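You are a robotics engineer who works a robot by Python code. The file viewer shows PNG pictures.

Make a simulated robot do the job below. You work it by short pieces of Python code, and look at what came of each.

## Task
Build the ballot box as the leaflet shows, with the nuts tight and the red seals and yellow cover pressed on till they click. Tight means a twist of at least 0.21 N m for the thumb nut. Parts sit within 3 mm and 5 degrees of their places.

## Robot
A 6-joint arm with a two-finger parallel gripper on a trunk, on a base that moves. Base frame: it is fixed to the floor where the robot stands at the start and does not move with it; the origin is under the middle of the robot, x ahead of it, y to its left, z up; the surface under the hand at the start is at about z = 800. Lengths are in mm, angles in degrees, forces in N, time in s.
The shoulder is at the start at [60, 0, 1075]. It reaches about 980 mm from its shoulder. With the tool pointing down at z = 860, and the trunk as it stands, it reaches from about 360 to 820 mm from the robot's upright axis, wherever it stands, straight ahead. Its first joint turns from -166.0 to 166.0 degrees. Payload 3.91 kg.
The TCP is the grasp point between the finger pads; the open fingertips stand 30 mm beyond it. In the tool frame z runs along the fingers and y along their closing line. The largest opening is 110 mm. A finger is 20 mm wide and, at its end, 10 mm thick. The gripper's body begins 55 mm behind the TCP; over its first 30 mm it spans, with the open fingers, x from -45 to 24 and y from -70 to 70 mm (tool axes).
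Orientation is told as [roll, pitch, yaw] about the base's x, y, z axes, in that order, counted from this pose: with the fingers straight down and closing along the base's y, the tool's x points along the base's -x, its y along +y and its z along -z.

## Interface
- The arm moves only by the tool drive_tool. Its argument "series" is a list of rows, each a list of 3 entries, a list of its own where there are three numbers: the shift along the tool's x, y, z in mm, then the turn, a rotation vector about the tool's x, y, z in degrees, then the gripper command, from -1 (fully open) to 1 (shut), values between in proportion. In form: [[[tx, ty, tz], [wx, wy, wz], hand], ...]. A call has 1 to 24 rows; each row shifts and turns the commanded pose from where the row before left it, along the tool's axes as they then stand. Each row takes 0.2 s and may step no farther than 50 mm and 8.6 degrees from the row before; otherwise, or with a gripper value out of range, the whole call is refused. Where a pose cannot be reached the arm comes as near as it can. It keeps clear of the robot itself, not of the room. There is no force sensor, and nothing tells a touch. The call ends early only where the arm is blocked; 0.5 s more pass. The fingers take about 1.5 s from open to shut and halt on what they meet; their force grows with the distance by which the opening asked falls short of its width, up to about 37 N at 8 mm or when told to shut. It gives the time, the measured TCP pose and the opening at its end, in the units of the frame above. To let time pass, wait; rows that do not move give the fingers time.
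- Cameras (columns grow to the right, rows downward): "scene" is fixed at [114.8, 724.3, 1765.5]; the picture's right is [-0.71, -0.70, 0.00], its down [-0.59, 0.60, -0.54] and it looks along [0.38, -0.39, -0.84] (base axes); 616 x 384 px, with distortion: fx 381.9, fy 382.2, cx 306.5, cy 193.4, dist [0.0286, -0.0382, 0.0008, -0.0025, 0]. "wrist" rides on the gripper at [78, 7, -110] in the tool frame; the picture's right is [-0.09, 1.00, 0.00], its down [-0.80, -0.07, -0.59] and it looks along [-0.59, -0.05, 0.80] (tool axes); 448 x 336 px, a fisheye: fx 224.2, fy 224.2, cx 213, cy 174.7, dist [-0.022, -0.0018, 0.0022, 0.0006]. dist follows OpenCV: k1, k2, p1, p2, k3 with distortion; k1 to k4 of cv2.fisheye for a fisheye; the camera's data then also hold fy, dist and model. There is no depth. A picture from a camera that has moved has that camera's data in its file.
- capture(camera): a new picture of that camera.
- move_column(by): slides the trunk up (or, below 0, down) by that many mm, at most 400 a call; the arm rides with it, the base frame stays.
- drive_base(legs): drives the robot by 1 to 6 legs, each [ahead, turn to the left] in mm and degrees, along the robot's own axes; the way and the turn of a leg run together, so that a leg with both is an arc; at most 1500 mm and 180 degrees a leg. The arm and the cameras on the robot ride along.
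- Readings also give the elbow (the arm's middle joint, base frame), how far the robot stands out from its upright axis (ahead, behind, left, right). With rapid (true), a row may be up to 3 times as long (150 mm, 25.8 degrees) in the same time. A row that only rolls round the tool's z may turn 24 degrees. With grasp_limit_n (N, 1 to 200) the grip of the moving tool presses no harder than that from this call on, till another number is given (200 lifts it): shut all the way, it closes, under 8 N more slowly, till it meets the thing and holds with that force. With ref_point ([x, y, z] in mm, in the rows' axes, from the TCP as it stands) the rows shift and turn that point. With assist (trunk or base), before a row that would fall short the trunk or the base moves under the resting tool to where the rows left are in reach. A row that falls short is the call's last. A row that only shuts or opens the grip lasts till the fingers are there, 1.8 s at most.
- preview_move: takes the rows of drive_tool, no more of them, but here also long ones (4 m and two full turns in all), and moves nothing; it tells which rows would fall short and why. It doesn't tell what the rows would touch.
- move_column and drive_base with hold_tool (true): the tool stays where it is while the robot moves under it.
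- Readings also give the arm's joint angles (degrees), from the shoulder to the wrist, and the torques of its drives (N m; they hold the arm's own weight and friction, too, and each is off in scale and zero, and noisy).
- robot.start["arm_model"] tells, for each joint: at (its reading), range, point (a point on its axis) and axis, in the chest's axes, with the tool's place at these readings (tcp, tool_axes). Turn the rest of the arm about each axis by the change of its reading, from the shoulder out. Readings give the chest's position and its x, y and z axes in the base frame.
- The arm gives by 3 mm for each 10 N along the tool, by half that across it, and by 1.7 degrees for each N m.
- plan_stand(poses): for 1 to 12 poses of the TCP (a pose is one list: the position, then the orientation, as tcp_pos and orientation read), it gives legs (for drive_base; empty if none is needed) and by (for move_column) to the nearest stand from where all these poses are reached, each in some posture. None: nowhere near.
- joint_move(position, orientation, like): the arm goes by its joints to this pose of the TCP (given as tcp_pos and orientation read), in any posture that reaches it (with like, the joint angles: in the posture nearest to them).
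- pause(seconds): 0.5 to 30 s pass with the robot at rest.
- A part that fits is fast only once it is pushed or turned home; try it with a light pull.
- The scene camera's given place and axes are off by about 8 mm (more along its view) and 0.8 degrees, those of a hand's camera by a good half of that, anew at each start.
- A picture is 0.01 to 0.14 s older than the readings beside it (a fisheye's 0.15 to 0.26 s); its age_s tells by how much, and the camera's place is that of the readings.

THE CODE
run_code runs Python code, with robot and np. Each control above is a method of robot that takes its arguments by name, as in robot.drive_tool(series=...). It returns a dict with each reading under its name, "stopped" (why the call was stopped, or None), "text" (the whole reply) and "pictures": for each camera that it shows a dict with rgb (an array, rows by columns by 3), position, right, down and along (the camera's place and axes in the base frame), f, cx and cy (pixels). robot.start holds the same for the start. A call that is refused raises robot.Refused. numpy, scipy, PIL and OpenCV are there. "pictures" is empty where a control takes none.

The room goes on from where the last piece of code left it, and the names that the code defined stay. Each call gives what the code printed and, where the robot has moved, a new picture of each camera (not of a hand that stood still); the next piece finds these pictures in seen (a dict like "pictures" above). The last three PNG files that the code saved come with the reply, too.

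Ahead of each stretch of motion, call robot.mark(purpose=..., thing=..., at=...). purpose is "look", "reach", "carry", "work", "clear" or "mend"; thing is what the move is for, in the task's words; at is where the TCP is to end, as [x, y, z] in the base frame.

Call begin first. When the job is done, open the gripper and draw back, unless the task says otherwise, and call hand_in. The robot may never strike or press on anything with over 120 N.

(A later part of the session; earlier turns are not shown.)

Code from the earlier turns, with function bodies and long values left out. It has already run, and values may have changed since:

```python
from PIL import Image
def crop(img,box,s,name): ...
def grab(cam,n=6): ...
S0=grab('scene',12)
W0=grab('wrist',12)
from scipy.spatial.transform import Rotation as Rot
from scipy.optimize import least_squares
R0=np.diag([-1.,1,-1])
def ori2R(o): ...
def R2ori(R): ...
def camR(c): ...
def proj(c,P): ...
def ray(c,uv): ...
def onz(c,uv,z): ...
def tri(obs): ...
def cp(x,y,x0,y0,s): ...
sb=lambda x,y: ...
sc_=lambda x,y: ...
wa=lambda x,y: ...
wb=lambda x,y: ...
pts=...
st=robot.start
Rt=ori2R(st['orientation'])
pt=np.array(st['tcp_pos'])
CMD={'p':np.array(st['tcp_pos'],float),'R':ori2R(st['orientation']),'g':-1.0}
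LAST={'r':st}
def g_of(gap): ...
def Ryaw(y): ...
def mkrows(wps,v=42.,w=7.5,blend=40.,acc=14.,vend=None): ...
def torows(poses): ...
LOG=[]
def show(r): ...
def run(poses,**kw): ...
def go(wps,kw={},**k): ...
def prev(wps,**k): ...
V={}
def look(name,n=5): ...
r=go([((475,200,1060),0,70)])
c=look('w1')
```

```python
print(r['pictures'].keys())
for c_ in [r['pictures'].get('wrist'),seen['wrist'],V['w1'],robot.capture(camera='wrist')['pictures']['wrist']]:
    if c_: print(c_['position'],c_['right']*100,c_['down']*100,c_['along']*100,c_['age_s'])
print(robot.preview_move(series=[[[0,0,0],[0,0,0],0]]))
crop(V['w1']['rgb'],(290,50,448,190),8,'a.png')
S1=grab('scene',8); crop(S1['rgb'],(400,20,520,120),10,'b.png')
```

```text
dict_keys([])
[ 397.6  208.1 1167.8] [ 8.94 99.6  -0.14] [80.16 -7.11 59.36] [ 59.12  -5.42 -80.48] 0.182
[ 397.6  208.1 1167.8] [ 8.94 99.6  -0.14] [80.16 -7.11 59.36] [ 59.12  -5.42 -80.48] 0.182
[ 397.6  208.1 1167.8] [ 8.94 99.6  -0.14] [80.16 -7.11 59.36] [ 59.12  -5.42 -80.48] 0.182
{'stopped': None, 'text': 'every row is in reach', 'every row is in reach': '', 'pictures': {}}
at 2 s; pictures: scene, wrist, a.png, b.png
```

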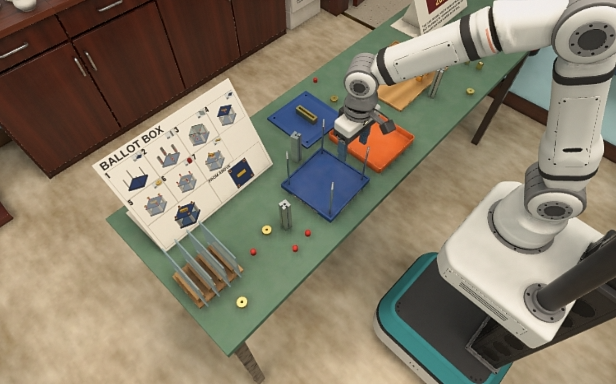

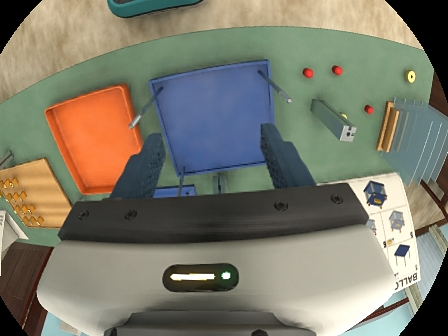

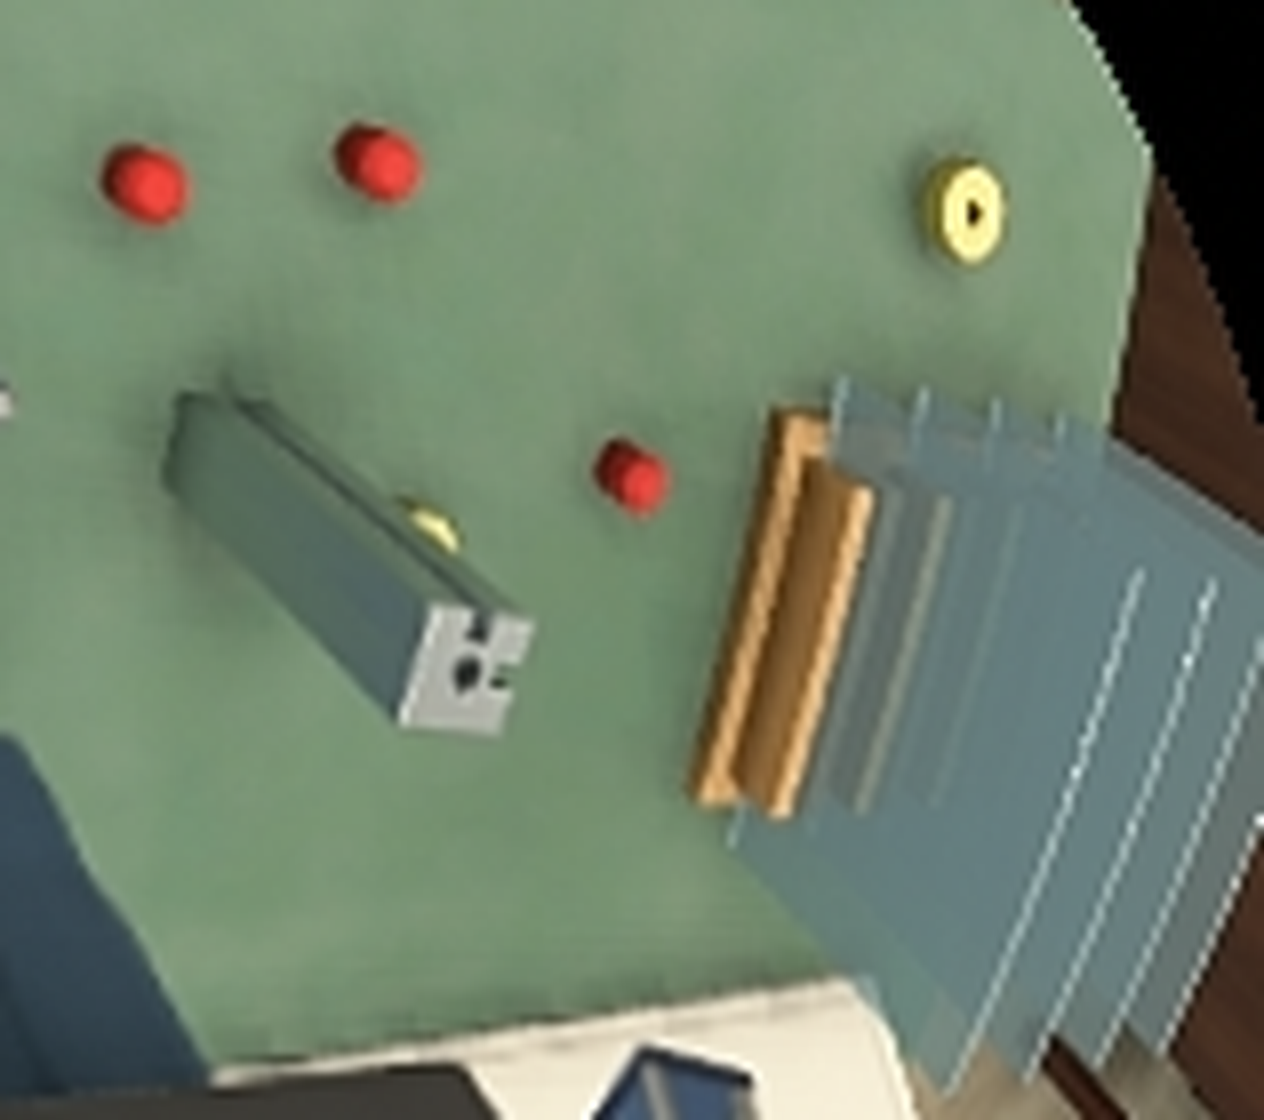

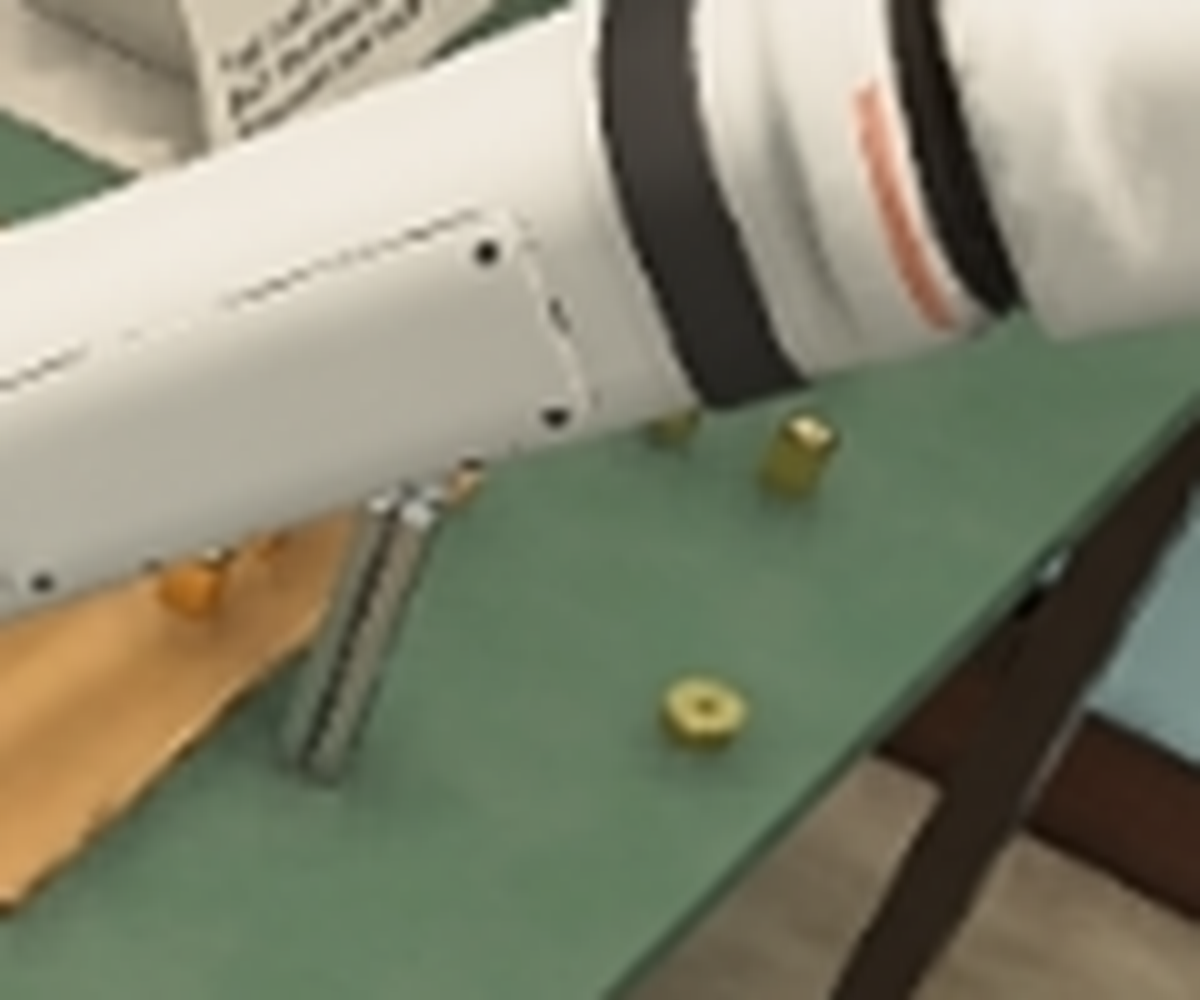

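```python
Q=onz(V['w1'],[cp(x,y,290,50,8) for x,y in [(430,602),(535,620),(497,737),(398,722)]],910)
print(Q,Q.mean(0),[ (round(np.linalg.norm(Q[i]-Q[i-1]),1),round(np.degrees(np.arctan2(*(Q[i]-Q[i-1])[1::-1])),1)) for i in range(4)])
w1=lambda x,y:cp(x,y,100,20,5.5); w1b=lambda x,y:cp(x,y,290,50,8)
for k,a,b in [('NRtop',wb(426,333),w1(170,589)),('NLtop',wb(886,299),w1(1043,444)),('NRfoot',wb(281,173),w1(341,374)),('NLfoot',wb(653,150),w1(875,283)),('A',wb(963,412),w1b(467,674))]:
    print(k,tri([(W0,a),(V['w1'],b)]))
prev([((526,393,990),-90,56)])
```

```text
[[516.78 379.87 910.  ]
 [520.13 404.7  910.  ]
 [544.42 401.68 910.  ]
 [540.79 377.83 910.  ]] [530.53 391.02 910.  ] [(np.float64(24.1), np.float64(175.1)), (np.float64(25.1), np.float64(82.3)), (np.float64(24.5), np.float64(-7.1)), (np.float64(24.1), np.float64(-98.7))]
NRtop (array([475.97, 116.38, 966.73]), [array([0.01, 0.79]), array([-0.07, -1.11])])
NLtop (array([461.69, 274.73, 968.11]), [array([-0.07,  0.81]), array([ 0.05, -1.4 ])])
NRfoot (array([475.87, 116.49, 811.25]), [array([-0.02,  0.25]), array([ 0.  , -0.31])])
NLfoot (array([460.93, 273.58, 815.99]), [array([-0.07,  0.45]), array([ 0.06, -0.63])])
A (array([525.42, 384.91, 918.5 ]), [array([0.01, 0.54]), array([-0.03, -0.83])])
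every row is in reach
at 2 s; pictures: scene, wrist
```

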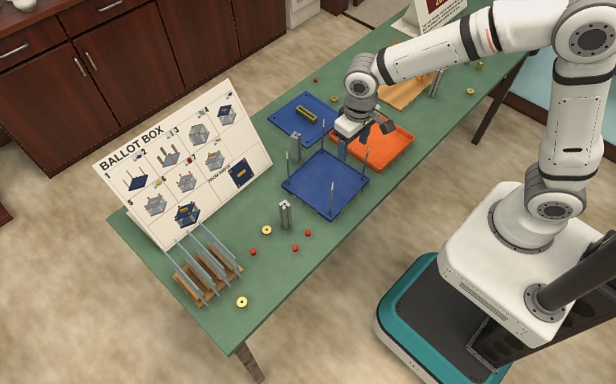

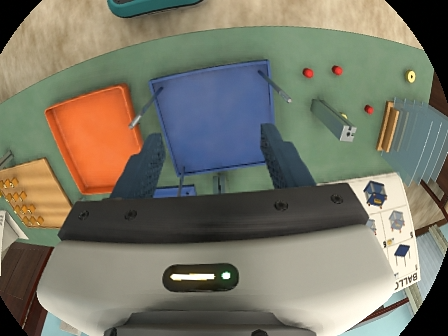

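```python
r=go([((525,388,1000),-97,56)])
c=look('w2'); crop(c['rgb'],(100,20,340,220),5.5,'a.png'); crop(c['rgb'],(0,0,448,240),3,'b.png')
```

```text
t 6.1 tcp [522.9, 388.2, 999.9] [0.2, 0.2, -96.8] gap 56.2 err [-2.1  0.2 -0.1] [ 0.17 -0.22  0.2 ] stop None 
   q [-40.0, 37.0, 0.0, 85.3, 0.1, 57.4, 136.8] tq [0.18, -22.8, -0.17, -8.66, 0.08, -0.07, -0.04]
w2 cam in tool [  78.37    9.11 -110.  ]
at 6 s; pictures: scene, wrist, a.png, b.png
```

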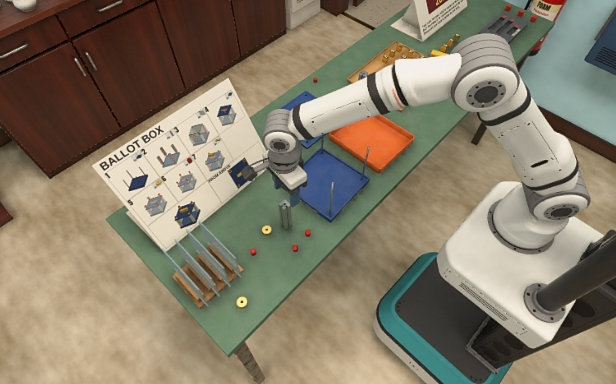

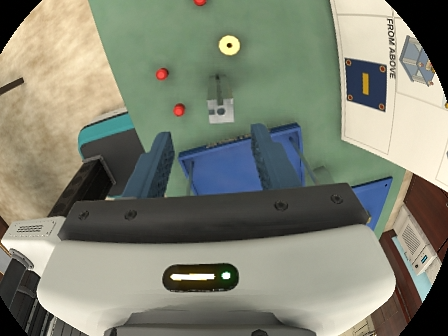

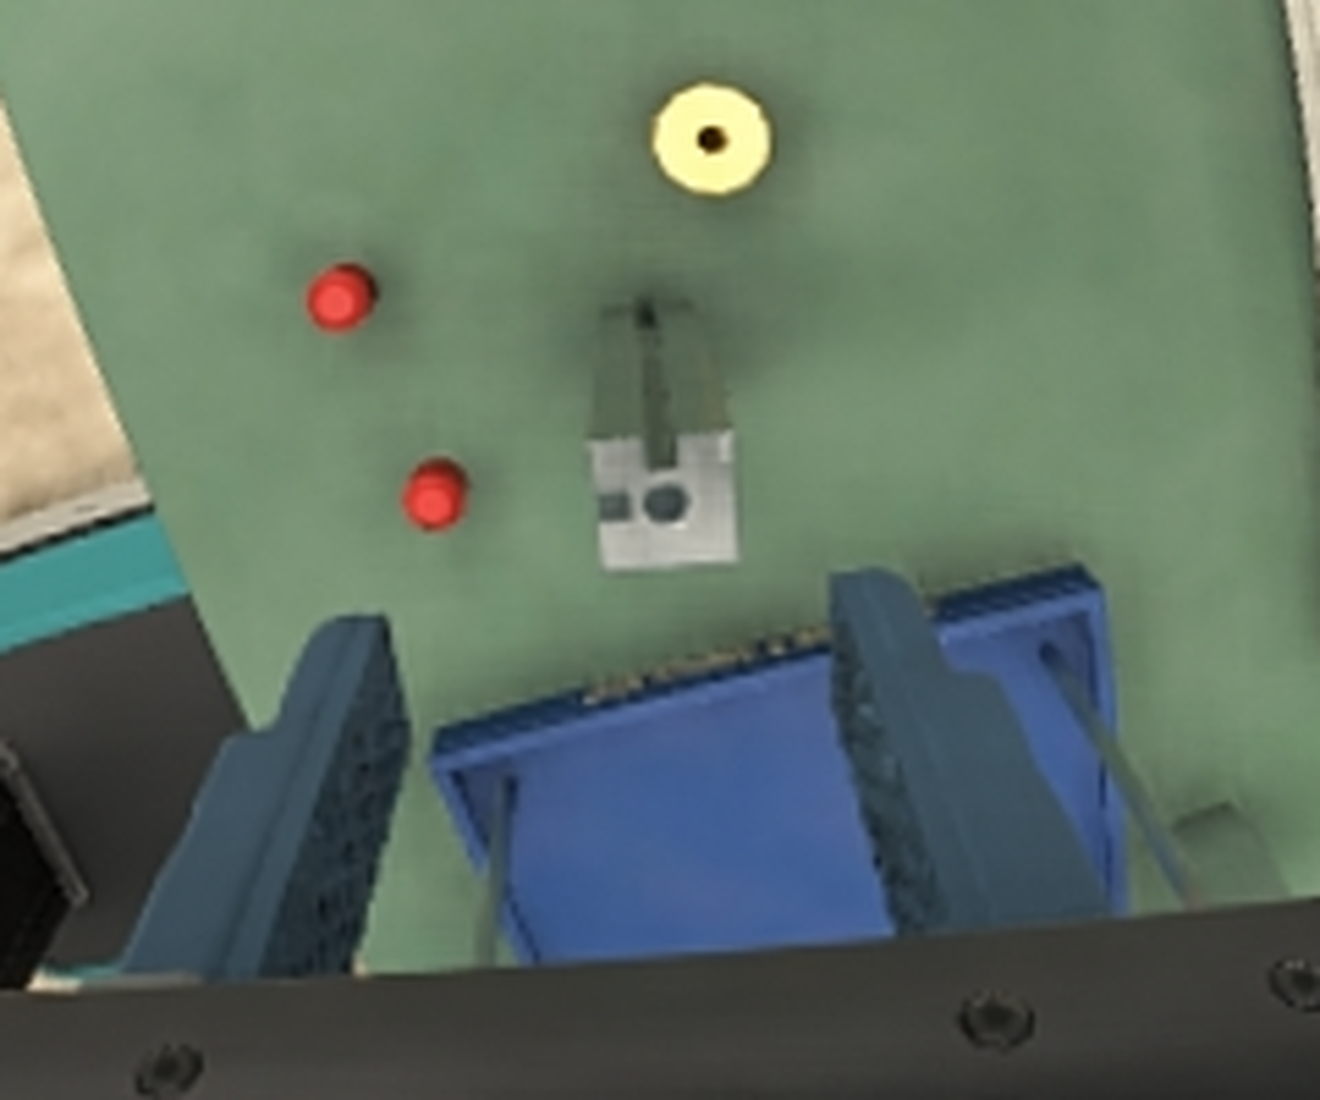

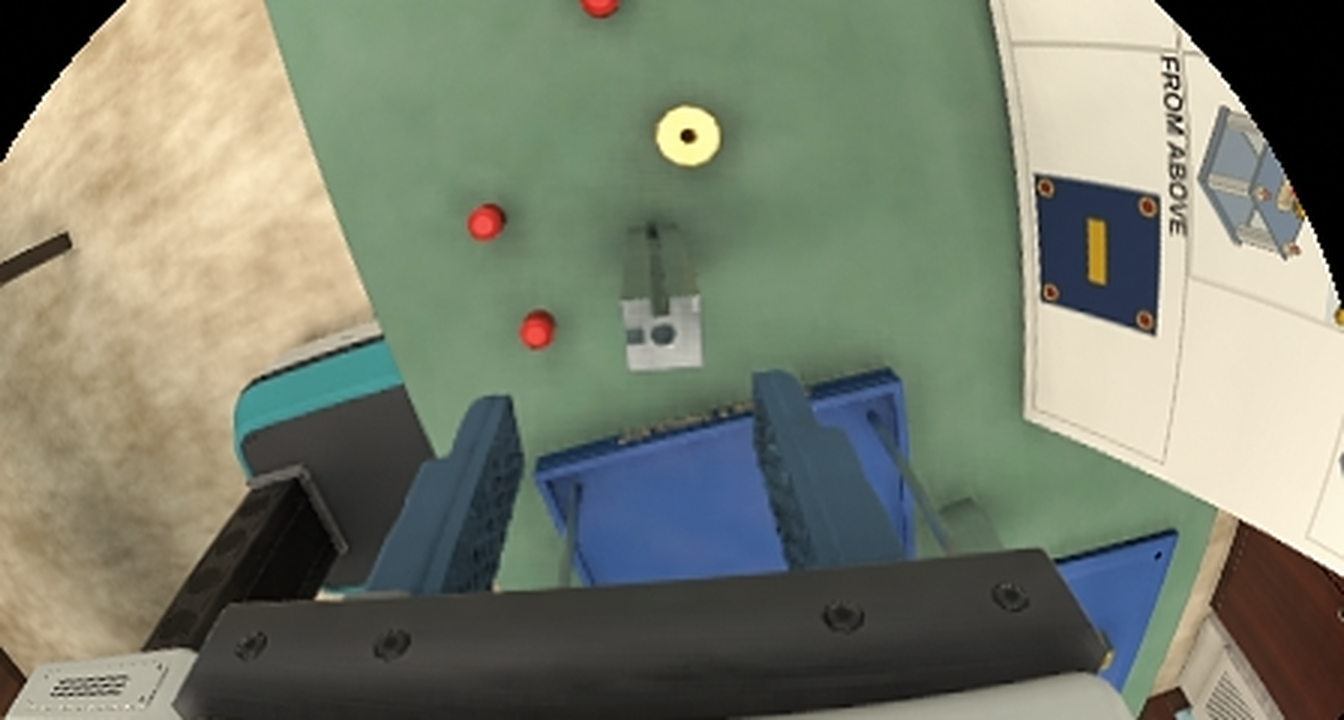

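```python
from PIL import ImageDraw
from scipy import ndimage as ndi
V['S0']=S0
def patch(c,uv,h=10,s=14,marks=(),label='',gain=None):
    x0=int(round(uv[0]))-h;y0=int(round(uv[1]))-h
    im=Image.fromarray(c['rgb']).crop((x0,y0,x0+2*h+1,y0+2*h+1))
    if gain:
        a=np.array(im).astype(float); lo,hi=np.percentile(a,0.5),np.percentile(a,99.5); im=Image.fromarray(np.clip((a-lo)/(hi-lo+1e-6)*255,0,255).astype(np.uint8))
    im=im.resize(((2*h+1)*s,)*2,Image.BICUBIC); d=ImageDraw.Draw(im)
    for m in marks:
        X=(m[0]-x0+.5)*s-.5;Y=(m[1]-y0+.5)*s-.5; d.ellipse([X-2,Y-2,X+2,Y+2],fill=(255,0,255))
    d.text((3,3),label,fill=(255,255,0)); return im
def sheet(ims,name,nc=5):
    w,h=ims[0].size; nr=(len(ims)+nc-1)//nc; S=Image.new('RGB',((w+4)*nc,(h+4)*nr))
    for i,m in enumerate(ims): S.paste(m,((i%nc)*(w+4),(i//nc)*(h+4)))
    S.save(name)
def blob(c,uv,kind,h=12):
    x0=max(int(round(uv[0]))-h,0);y0=max(int(round(uv[1]))-h,0); a=c['fl'][y0:y0+2*h+1,x0:x0+2*h+1]
    if kind=='red':
        f=(a[...,0]-a[...,1])/(a.sum(2)+30); w=np.clip((f+0.03)/0.28,0,1)
    elif kind=='dark':
        l=a.sum(2); bg=np.median(l); w=np.clip((bg-l)/(bg-l.min())-0.25,0,1)
    elif kind=='nut':
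        l=a[...,0]; bg=np.percentile(l,15); top=np.percentile(l,97); w=np.clip(((l-bg)/(top-bg)-.25)/.5,0,1); m=ndi.binary_fill_holes(w>.8); w=np.maximum(w,m)
    lab,n=ndi.label(w>0.02); 
    cs=ndi.center_of_mass(w,lab,range(1,n+1)); ms=ndi.sum(w,lab,range(1,n+1))
    i=np.argmin([np.hypot(q[1]+x0-uv[0],q[0]+y0-uv[1])+(99 if m<0.25*ms.max() else 0) for q,m in zip(cs,ms)])
    return np.array([cs[i][1]+x0,cs[i][0]+y0])
w2=w1; w2b=lambda x,y:cp(x,y,0,0,3); sl=lambda x,y:cp(x,y,85,70,6.5); s9=lambda x,y:cp(x,y,260,60,9); s9b=lambda x,y:cp(x,y,260,110,9)
OBS={}
def add(n,v,uv,kind=None,h=12,sig=0.4):
    uv=np.array(uv,float)
    if kind: uv=blob(V[v],uv,kind,h); sig=0.25
    OBS[(n,v)]=(uv,sig)
for n,l in {'seal1':[('S0',sb(710,598)),('w0',wb(799,166)),('w1',w1b(145,185)),('w2',w2(436,495))],'seal2':[('S0',sb(653,667)),('w0',wb(892,160)),('w1',w1b(378,165)),('w2',w2(341,297))],
  'seal3':[('S0',sb(464,684)),('w0',wb(981,314)),('w1',w1b(632,477))]}.items():
    for v,uv in l: add(n,v,uv,'red',9)
add('seal4','S0',s9(497,183),'red',6)
for v,uv in [('S0',sb(413,908)),('w0',wb(1137,183)),('w1',w1b(972,212))]: add('nut1',v,uv,'nut',9)
add('nut2','S0',sb(525,583),'nut',9); add('nut2','w2',w2(711,139),'nut',15)
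add('nut4','S0',sc_(902,453),'dark',1); add('nut4','w0',wa(205,337),'dark',2)
add('lidNL','S0',s9(425,738),'dark',3); add('lidNL','w0',wb(267,657),'dark',3); add('lidNL','w1',w1(481,953),'dark',3)
add('lidNR','S0',s9(708,514),'dark',3); add('lidNR','w0',wa(1161,689),'dark',3)
add('lidFL','S0',s9(129,521),'dark',3); add('lidFL','w2',w2b(1158,555),'dark',2); add('lidFR','S0',s9(413,318),'dark',3)
add('A','S0',s9b(222,846)); add('A','w0',wb(963,412)); add('A','w1',w1b(467,674)); add('A','w2',w2(665,502),sig=.25)
add('NRtop','S0',s9(978,782));add('NRtop','w0',wb(426,333));add('NRtop','w1',w1(170,589))
add('NLtop','S0',sb(823,373));add('NLtop','w0',wb(886,299));add('NLtop','w1',w1(1043,444))
add('FLtop','S0',s9b(241,376));add('FLtop','w0',wb(789,703));add('FRtop','S0',s9(573,537))
add('NRfoot','S0',sb(955,357),sig=.7);add('NRfoot','w0',wb(281,173));add('NRfoot','w1',w1(341,374))
add('NLfoot','S0',sb(810,510),sig=.7);add('NLfoot','w0',wb(653,150));add('NLfoot','w1',w1(875,283));add('NLfoot','w2',w2(509,783))
add('FLfoot','S0',s9b(263,670),sig=.7);add('FLfoot','w0',wb(625,491));add('FLfoot','w2',w2(1048,653))
add('FRfoot','S0',s9(559,835),sig=.7);add('FRfoot','w0',wb(299,532));add('FRfoot','w1',w1(461,808))
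add('leafBR','S0',s9b(119,484));add('leafBR','w2',w2b(1024,417))
add('leafBL','w0',wb(1068,575),sig=.6);add('leafBL','w1',w1b(853,978),sig=.8)
ks=list(OBS); ims=[patch(V[v],OBS[(n,v)][0],8,10,[OBS[(n,v)][0]],n+' '+v) for n,v in ks]
sheet(ims,'a.png',8); print(len(ks))
```

```text
57
at 6 s; pictures: a.png
```

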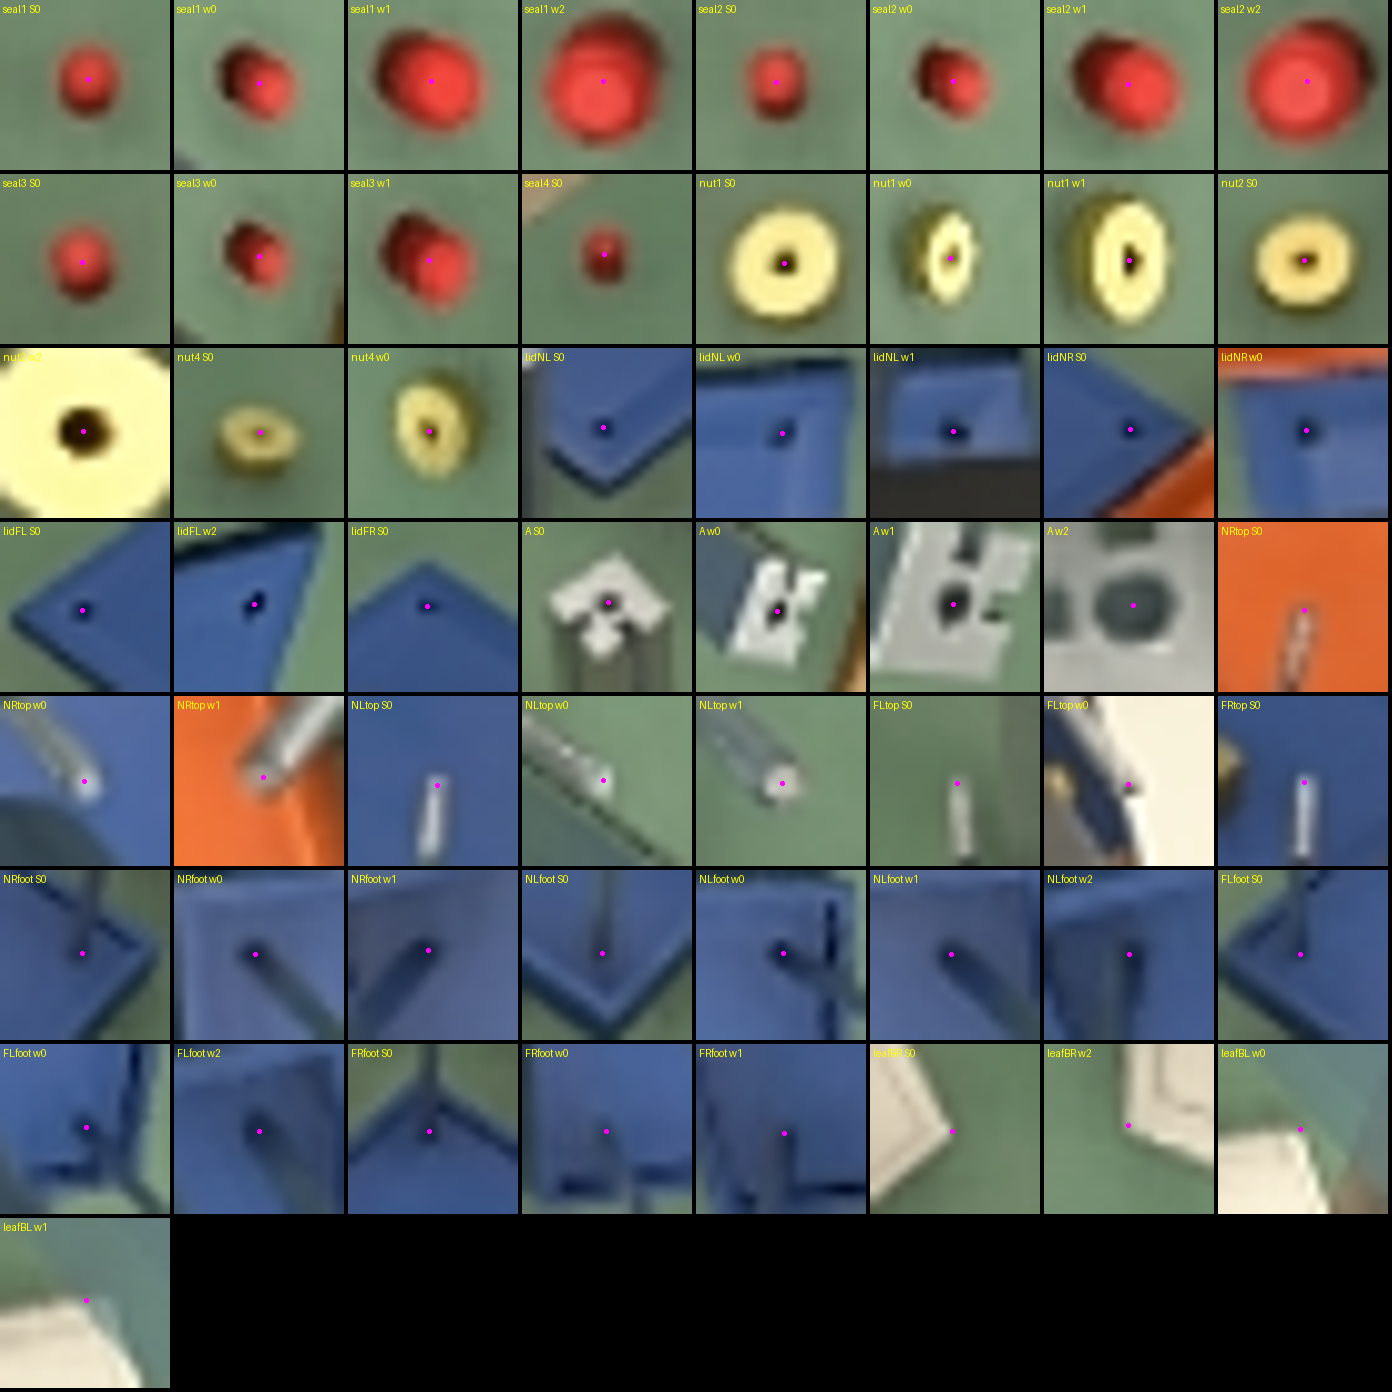

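```python
del OBS[('leafBL','w0')],OBS[('leafBL','w1')]
RCT=np.mean([V[k]['tR'].T@camR(V[k]) for k in ['w0','w1','w2']],0); u_,s_,vt_=np.linalg.svd(RCT); RCT=u_@vt_; PCT=np.array([78,7,-110.])
print(RCT.T*100)
FING=[(109.8,-1,wa(745,416)),(109.8,1,wb(350,349)),(69.9,-1,w1(332,624)),(69.9,1,w1(886,572)),(56.2,-1,w2(386,617)),(56.2,1,w2(832,574))]
def rv(a): return Rot.from_rotvec(np.radians(a)).as_matrix()
def prior_pose(c):
    Rc=camR(c)@RCT.T; pc=c['position']-Rc@PCT
    wc=0 if c.get('nocmd') else 1
    p=(pc+c['tp']+wc*(c['cmd']['p']+c.get('coff',0)))/(2+wc)
    R=Rot.from_matrix([Rc,c['tR']]+[c['cmd']['R']]*wc).mean().as_matrix()
    return p,R
def mkcam(c,p,R):
    d={k:c[k] for k in ['f','fy','cx','cy','dist','model','rgb','fl'] if k in c}; d.update(position=p,right=R[:,0],down=R[:,1],along=R[:,2]); return d
CORN={'NR':(-1,-1),'NL':(-1,1),'FL':(1,1),'FR':(1,-1)}
def rz(a): a=np.radians(a); return np.array([[np.cos(a),-np.sin(a),0],[np.sin(a),np.cos(a),0],[0,0,1]])
PAR={'he':np.zeros(6),'sc':np.zeros(6),'base':np.array([546,205,5,80,80,810,965.]),'lid':np.array([787,47,1,805.]),'zz':np.array([808,810.]),'fing':np.array([10,0,30.])}
def point(n,P):
    if n[:2] in CORN and n[2:] in('top','foot'):
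        b=P['base']; s=CORN[n[:2]]; return np.array([b[0],b[1],b[6] if n[2:]=='top' else b[5]])+rz(b[2])@np.array([s[0]*b[3],s[1]*b[4],0])
    if n[:3]=='lid' and n[3:] in CORN:
        b=P['base'];l=P['lid']; s=CORN[n[3:]]; return np.array([l[0],l[1],l[3]])+rz(l[2])@np.array([s[0]*b[3],s[1]*b[4],0])
    if n[:4]=='seal': return np.r_[P['p_'+n][:2],P['zz'][0]]
    if n[:3]=='nut': return np.r_[P['p_'+n][:2],P['zz'][1]]
    return P['p_'+n]
def toolpose(v,P=None):
    P=P or PAR; c=V[v]
    if 'pp' not in c: c['pp']=prior_pose(c)
    p,R=c['pp']; d=P.get('v_'+v,np.zeros(6)); return p+d[:3],rv(d[3:])@R
def handcam(p,R,c=None,P=None):
    P=P or PAR; return mkcam(c or W0,p+R@(PCT+P['he'][:3]),R@rv(P['he'][3:])@RCT)
def cam(v,P=None):
    P=P or PAR; c=V[v]
    if c['model']!='fisheye': return mkcam(c,c['position']+P['sc'][:3],rv(P['sc'][3:])@camR(c))
    return handcam(*toolpose(v,P),c,P)
EXTRA=[]
def BA(free=None,verbose=True,obs=None):
    O={k:o for k,o in OBS.items() if obs is None or obs(k)}
    for (n,v),(uv,s) in O.items():
        if V[v]['model']=='fisheye' and 'v_'+v not in PAR: PAR['v_'+v]=np.zeros(6)
        try: point(n,PAR)
        except KeyError:
            ob=[(cam(vv),o[0]) for (nn,vv),o in O.items() if nn==n]
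            q=tri(ob)[0] if len(ob)>1 and n[:3] not in('nut','sea') else onz(*ob[0],808)
            PAR['p_'+n]=q[:2] if n[:3] in('nut','sea') else q
    keys=free or list(PAR); sz=np.cumsum([0]+[len(PAR[k]) for k in keys])
    byv={}
    for (n,v) in O: byv.setdefault(v,[]).append(n)
    def un(x): P=dict(PAR); P.update({k:x[sz[i]:sz[i+1]] for i,k in enumerate(keys)}); return P
    def res(x,det=False):
        P=un(x); R=[];D={}
        for v,ns in byv.items():
            e=proj(cam(v,P),[point(n,P) for n in ns])-np.array([O[(n,v)][0] for n in ns])
            R.append((e/np.array([O[(n,v)][1] for n in ns])[:,None]).ravel())
            if det: D.update({(n,v):q for n,q in zip(ns,e)})
        c=handcam(np.zeros(3),np.eye(3),None,P); f=P['fing']
        e=proj(c,[[f[0],s*(g/2+f[1]),f[2]] for g,s,uv in FING])-np.array([q[2] for q in FING]); R.append(e.ravel()/.5)
        if det: D['fing']=e.ravel()
        R+=[(f-[10,0,30])/[1.5,.5,1.5],P['he']/[4,4,4,.45,.45,.45],P['sc']/[8,8,8,.8,.8,.8]]
        R+=[P[k]/[.6,.6,.6,.1,.1,.1] for k in P if k[:2]=='v_']
        R+=[np.atleast_1d(fn(P)) for fn in EXTRA]
        return D if det else np.concatenate(R)
    s=least_squares(res,np.concatenate([PAR[k] for k in keys]),loss='soft_l1',f_scale=2)
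    PAR.update(un(s.x)); sd=np.sqrt(np.diag(np.linalg.pinv(s.jac.T@s.jac)))
    if verbose:
        print('cost',s.cost,len(s.fun))
        for i,k in enumerate(keys): print(k,PAR[k],'+-',sd[sz[i]:sz[i+1]])
        D=res(s.x,True); print({k:np.round(e,1).tolist() for k,e in D.items() if np.abs(e).max()>.6})
BA()
```

```text
[[ -8.75  99.62  -0.07]
 [-80.07  -7.08 -59.48]
 [-59.26  -5.15  80.38]]
cost 16.88545058519719 155
he [-3.86  1.02 -1.33 -0.04 -0.12  0.3 ] +- [1.09 0.37 1.79 0.1  0.14 0.14]
sc [-2.93  1.88  6.38 -0.55 -0.52  0.46] +- [2.96 2.83 4.1  0.13 0.16 0.15]
base [553.2  202.82   4.56  79.75  79.98 814.1  968.37] +- [0.64 0.53 0.18 0.34 0.29 2.31 1.99]
lid [795.54  44.01   1.05 804.58] +- [1.22 1.11 0.26 2.49]
zz [805.94 811.74] +- [2.32 2.53]
fing [ 9.97  0.36 30.39] +- [1.02 0.36 1.42]
p_seal1 [470.39 363.67] +- [0.73 0.87]
v_w0 [ 0.29 -0.03  0.17  0.03  0.02  0.02] +- [0.56 0.56 0.52 0.08 0.08 0.07]
v_w1 [-0.49  0.3  -0.09  0.01 -0.03  0.02] +- [0.52 0.5  0.49 0.08 0.09 0.07]
v_w2 [ 0.18 -0.28 -0.11  0.01  0.03 -0.05] +- [0.57 0.58 0.53 0.1  0.09 0.08]
p_seal2 [461.64 421.98] +- [0.78 1.03]
p_seal3 [535.5  511.19] +- [0.93 1.31]
p_seal4 [ 910.09 -117.29] +- [2.21 2.33]
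p_nut1 [447.94 622.47] +- [1.12 1.77]
p_nut2 [558.38 440.54] +- [0.75 1.03]
p_nut4 [ 460.39 -474.95] +- [2.18 3.25]
p_A [533.13 388.96 916.95] +- [0.6  0.85 2.12]
p_leafBR [731.05 260.66 795.38] +- [ 6.36  6.16 10.51]
{('FRfoot', 'S0'): [-0.1, 0.8]}
at 6 s; pictures: none, as the robot has not moved
```

```python
def quad(v,uvs,z):
    Q=onz(cam(v),uvs,z); L=[np.linalg.norm(Q[i]-Q[i-1]) for i in range(4)]; A=[(np.degrees(np.arctan2(*(Q[i]-Q[i-1])[1::-1]))+45)%90-45 for i in range(4)]
    print('centre',Q.mean(0),'sides',np.array(L),'ang',np.array(A),np.mean(A)); return Q.mean(0),np.mean(A)
cA,yA=quad('w2',[w2(587,440),w2(733,430),w2(740,561),w2(603,570)],917)
print('tool now',toolpose('w2')[0],R2ori(toolpose('w2')[1]))
r=go([((533.2,388.8,965),yA-90,48),((533.2,388.8,912),yA-90,48)],blend=20)
c=look('w3'); crop(c['rgb'],(130,40,300,210),7,'a.png')
```

```text
centre [533.31 389.17 917.  ] sides [23.59 23.77 23.63 23.4 ] ang [-6.35 -7.69 -7.26 -7.79] -7.274440081035346
tool now [524.36 387.87 999.87] [  0.05   0.12 -96.95]
t 7.6 tcp [533.7, 389.2, 912.8] [0.2, 0.2, -96.8] gap 48.1 err [0.5 0.4 0.8] [ 0.17 -0.22  0.47] stop None 
   q [-39.5, 44.9, 0.0, 86.2, 0.1, 48.7, 136.2] tq [-0.46, -23.23, -0.1, -8.48, 0.03, 0.15, 0.03]
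w3 cam in tool [  79.03    7.11 -108.1 ]
at 8 s; pictures: scene, wrist, a.png
```

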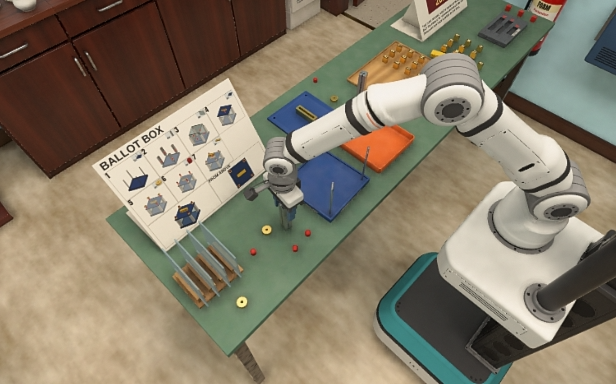

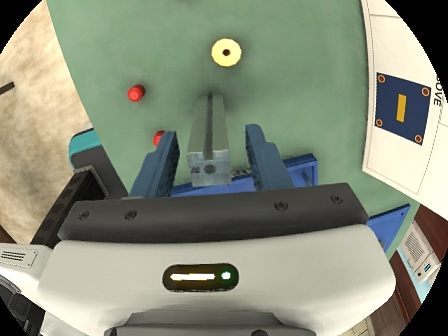

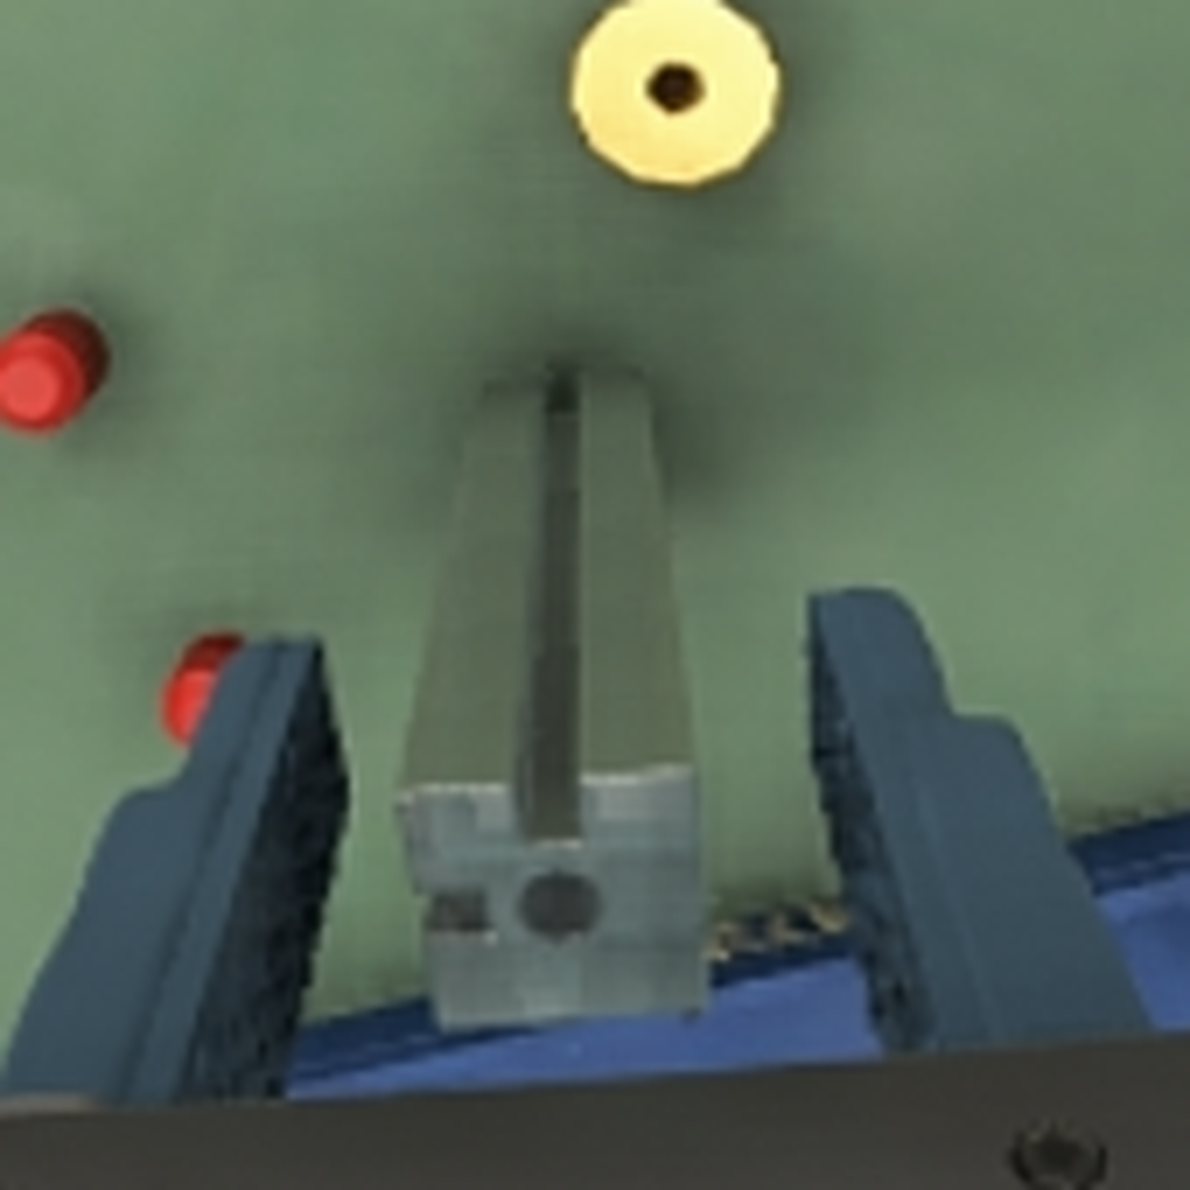

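```python
w3=lambda x,y:cp(x,y,130,40,7)
add('A','w3',w3(559,905),sig=.25); add('nut2','w3',w3(675,88),'nut',20); add('seal2','w3',proj(cam('w3'),point('seal2',PAR))[0],'red',13)
add('lidFL','w3',proj(cam('w3'),point('lidFL',PAR))[0],'dark',2)
FING+=[(48.1,-1,w3(320,637)),(48.1,1,w3(810,595))]
for n,a,b in [('Ac1',w2(587,440),w3(398,790)),('Ac2',w2(733,430),w3(696,765)),('Ac3',w2(740,561),w3(708,1010)),('Ac4',w2(603,570),w3(443,1030))]:
    add(n,'w2',a); add(n,'w3',b)
BA()
p_,R_=toolpose('w3'); print('A in tool',(PAR['p_A']-p_)@R_)
quad('w3',[w3(398,790),w3(696,765),w3(708,1010),w3(443,1030)],PAR['p_A'][2])
```

```text
cost 20.70374781249318 189
he [-4.37  0.95 -1.43 -0.02 -0.08  0.22] +- [1.04 0.33 1.76 0.09 0.14 0.13]
sc [-3.25  1.94  6.64 -0.56 -0.52  0.5 ] +- [2.88 2.65 3.96 0.13 0.16 0.14]
base [553.26 202.97   4.61  79.71  79.95 814.24 968.59] +- [0.55 0.5  0.17 0.32 0.27 2.17 1.92]
lid [795.25  44.54   1.11 805.26] +- [1.07 1.   0.25 2.29]
zz [805.95 811.79] +- [2.14 2.36]
fing [ 9.58  0.4  30.41] +- [0.97 0.31 1.42]
p_seal1 [470.29 363.75] +- [0.6  0.79]
v_w0 [0.33 0.08 0.28 0.04 0.   0.  ] +- [0.57 0.55 0.53 0.08 0.08 0.07]
v_w1 [-0.66  0.38 -0.    0.03 -0.03  0.01] +- [0.54 0.49 0.47 0.08 0.09 0.07]
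v_w2 [ 0.08  0.02  0.06  0.03  0.   -0.1 ] +- [0.43 0.46 0.49 0.09 0.08 0.08]
p_seal2 [461.49 422.22] +- [0.63 0.91]
p_seal3 [535.26 511.36] +- [0.79 1.18]
p_seal4 [ 910.48 -117.09] +- [2.1  2.17]
p_nut1 [447.58 622.58] +- [0.95 1.6 ]
p_nut2 [558.27 440.78] +- [0.55 0.89]
p_nut4 [ 461.12 -475.15] +- [2.07 2.94]
p_A [532.95 388.95 917.31] +- [0.44 0.77 1.97]
p_leafBR [730.86 261.05 795.77] +- [ 6.41  6.19 10.57]
v_w3 [ 0.2  -0.52 -0.39  0.    0.07  0.08] +- [0.43 0.49 0.51 0.09 0.09 0.08]
p_Ac1 [522.89 402.36 917.17] +- [0.59 1.14 2.58]
p_Ac2 [546.25 398.99 916.17] +- [0.48 1.22 2.72]
p_Ac3 [543.26 376.52 918.72] +- [0.47 1.26 2.43]
p_Ac4 [520.64 379.89 919.58] +- [0.56 1.21 2.38]
{('FRfoot', 'S0'): [-0.1, 0.8], 'fing': [-0.2, 0.4, 0.4, -0.3, 0.4, -0.7, -0.2, 0.3, -0.2, -0.5, -0.1, 0.4, -0.1, 0.1, -0.3, 0.2]}
A in tool [-0.05 -0.74 -5.81]
centre [533.1  388.89 917.31] sides [24.51 23.44 24.46 23.2 ] ang [-6.78 -6.74 -7.34 -6.61] -6.8684268250312215
at 8 s; pictures: none, as the robot has not moved
```

```python
def grip(gap,n=1,**kw):
    g=g_of(gap); return run([(CMD['p'].copy(),CMD['R'].copy(),g)]*n,**kw)
grip(0,grasp_limit_n=30)
c=look('w4'); crop(c['rgb'],(130,40,300,210),7,'a.png')
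FL=point('FLtop',PAR); print(FL)
robot.mark(purpose='carry',thing='corner post',at=[FL[0],FL[1],927])
r=go([((533.2,388.8,1010),-90),((575,355,1105),-35),((FL[0]-2,FL[1]+28,1105),4.6)],blend=50)
c=look('w5'); crop(c['rgb'],(130,40,300,210),7,'b.png')
```

```text
t 8.7 tcp [533.9, 389.4, 913.1] [-0.1, 0.3, -97.1] gap 23.9 err [0.7 0.6 1.1] [0.31 0.06 0.17] stop None 
   q [-39.4, 44.9, 0.0, 86.0, 0.2, 48.9, 136.5] tq [0.03, -23.04, -0.39, -8.38, 0.05, 0.06, -0.01]
w4 cam in tool [  78.2     8.99 -108.31]
[626.28 289.07 968.59]
t 12.6 tcp [623.2, 316.9, 1105.6] [0.0, 0.0, 4.8] gap 23.9 err [-1.08 -0.17  0.6 ] [0.  0.  0.2] stop None 
   q [-29.4, 38.4, 0.0, 65.8, 0.0, 75.8, 24.5] tq [-0.52, -24.22, -0.03, -10.26, -0.1, -0.03, 0.09]
w5 cam in tool [  76.92    6.56 -109.6 ]
at 13 s; pictures: scene, wrist, a.png, b.png
```

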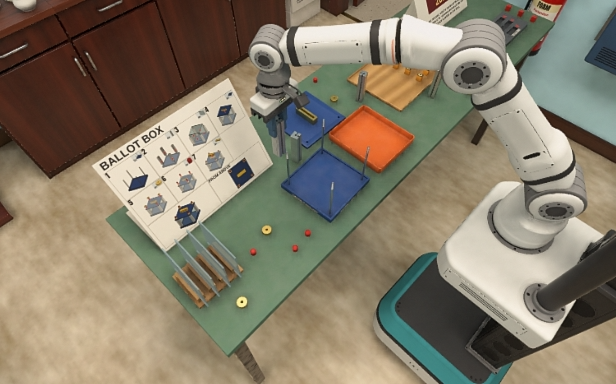

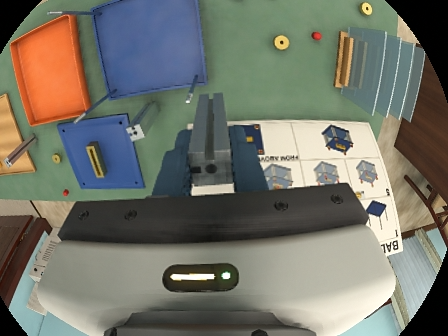

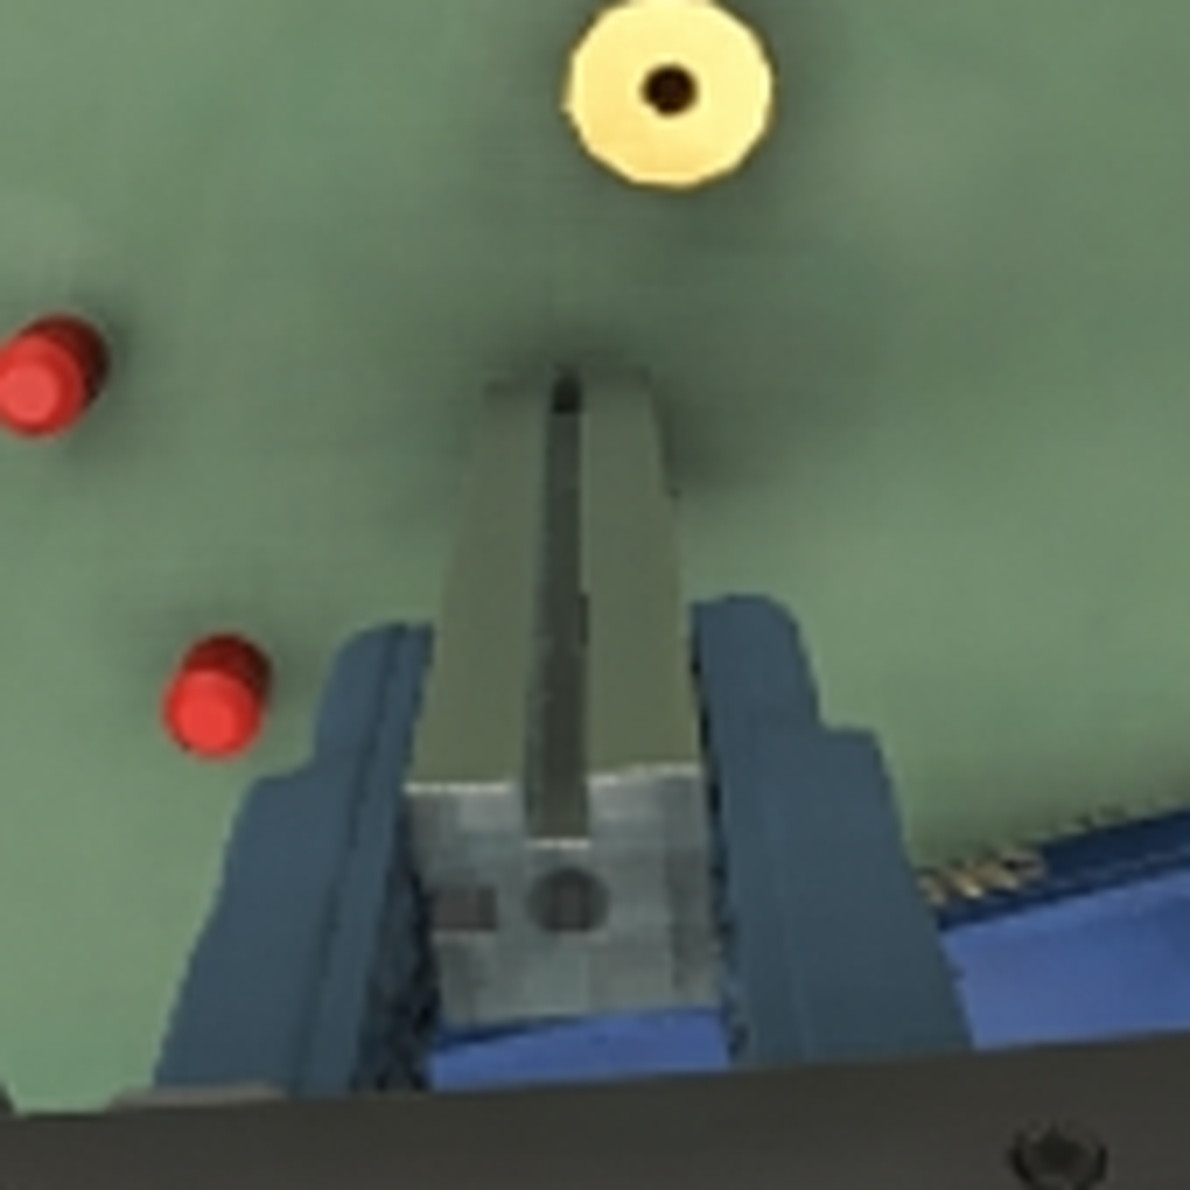

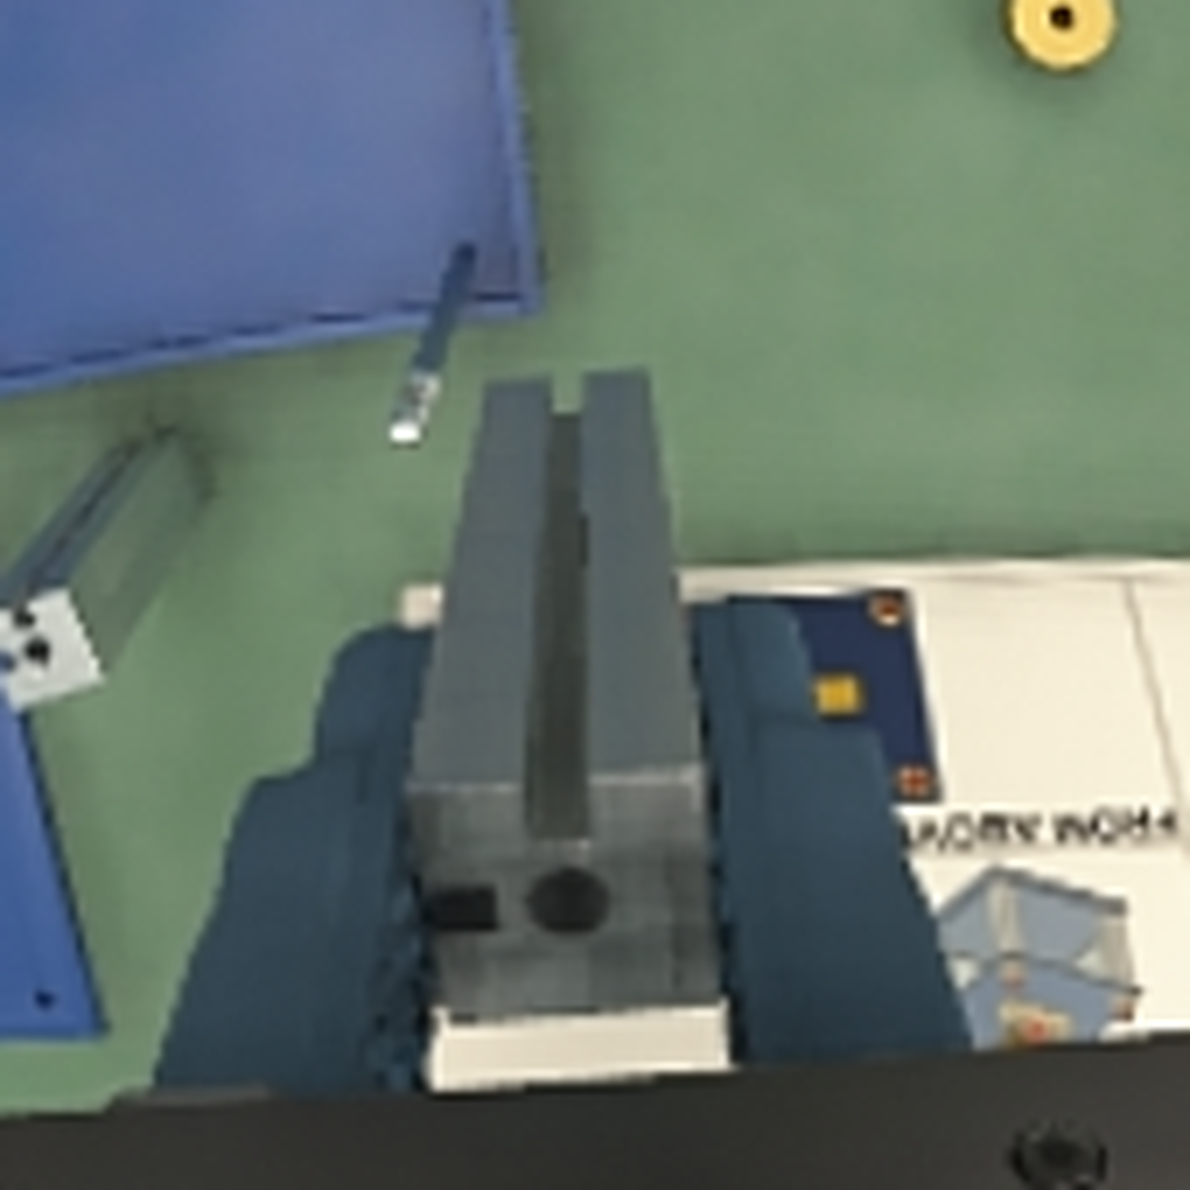

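```python
def inimg(uv,m=6): return m<uv[0]<448-m and m<uv[1]<336-m and np.hypot(uv[0]-213,uv[1]-174.7)<235
def auto(v,names,extra=(),name='a.png',h=8,s=14,nc=5):
    ims=[]
    for n in names:
        uv=proj(cam(v),point(n,PAR))[0]; d=np.linalg.norm(point(n,PAR)-cam(v)['position'])
        if not inimg(uv,3): print(n,'out');continue
        kind='red' if n[:4]=='seal' else 'nut' if n[:3]=='nut' else 'dark'
        hh={'red':int(224*13/d+3),'nut':int(224*15/d+3),'dark':max(2,int(224*6/d))}[kind]
        add(n,v,uv,kind,hh); ims.append(patch(V[v],uv,h,s,[OBS[(n,v)][0]],n+' %.1f %.1f'%tuple(OBS[(n,v)][0]-uv)))
    for n in extra:
        uv=proj(cam(v),point(n,PAR))[0]
        if inimg(uv,1): ims.append(patch(V[v],uv,h,s,[uv],n+' pred %.1f %.1f'%tuple(uv)))
    sheet(ims,name,nc)
auto('w5',['nut1','nut2','seal3','seal4','lidNR','lidFR','lidFL'],['FLtop','FLfoot','FRtop','FRfoot','NRtop','NRfoot','leafBR'])
crop(V['w5']['rgb'],(175,65,235,115),20,'b.png')
crop(V['w5']['rgb'],(0,80,160,200),8,'c.png')
```

```text
at 13 s; pictures: a.png, b.png, c.png
```

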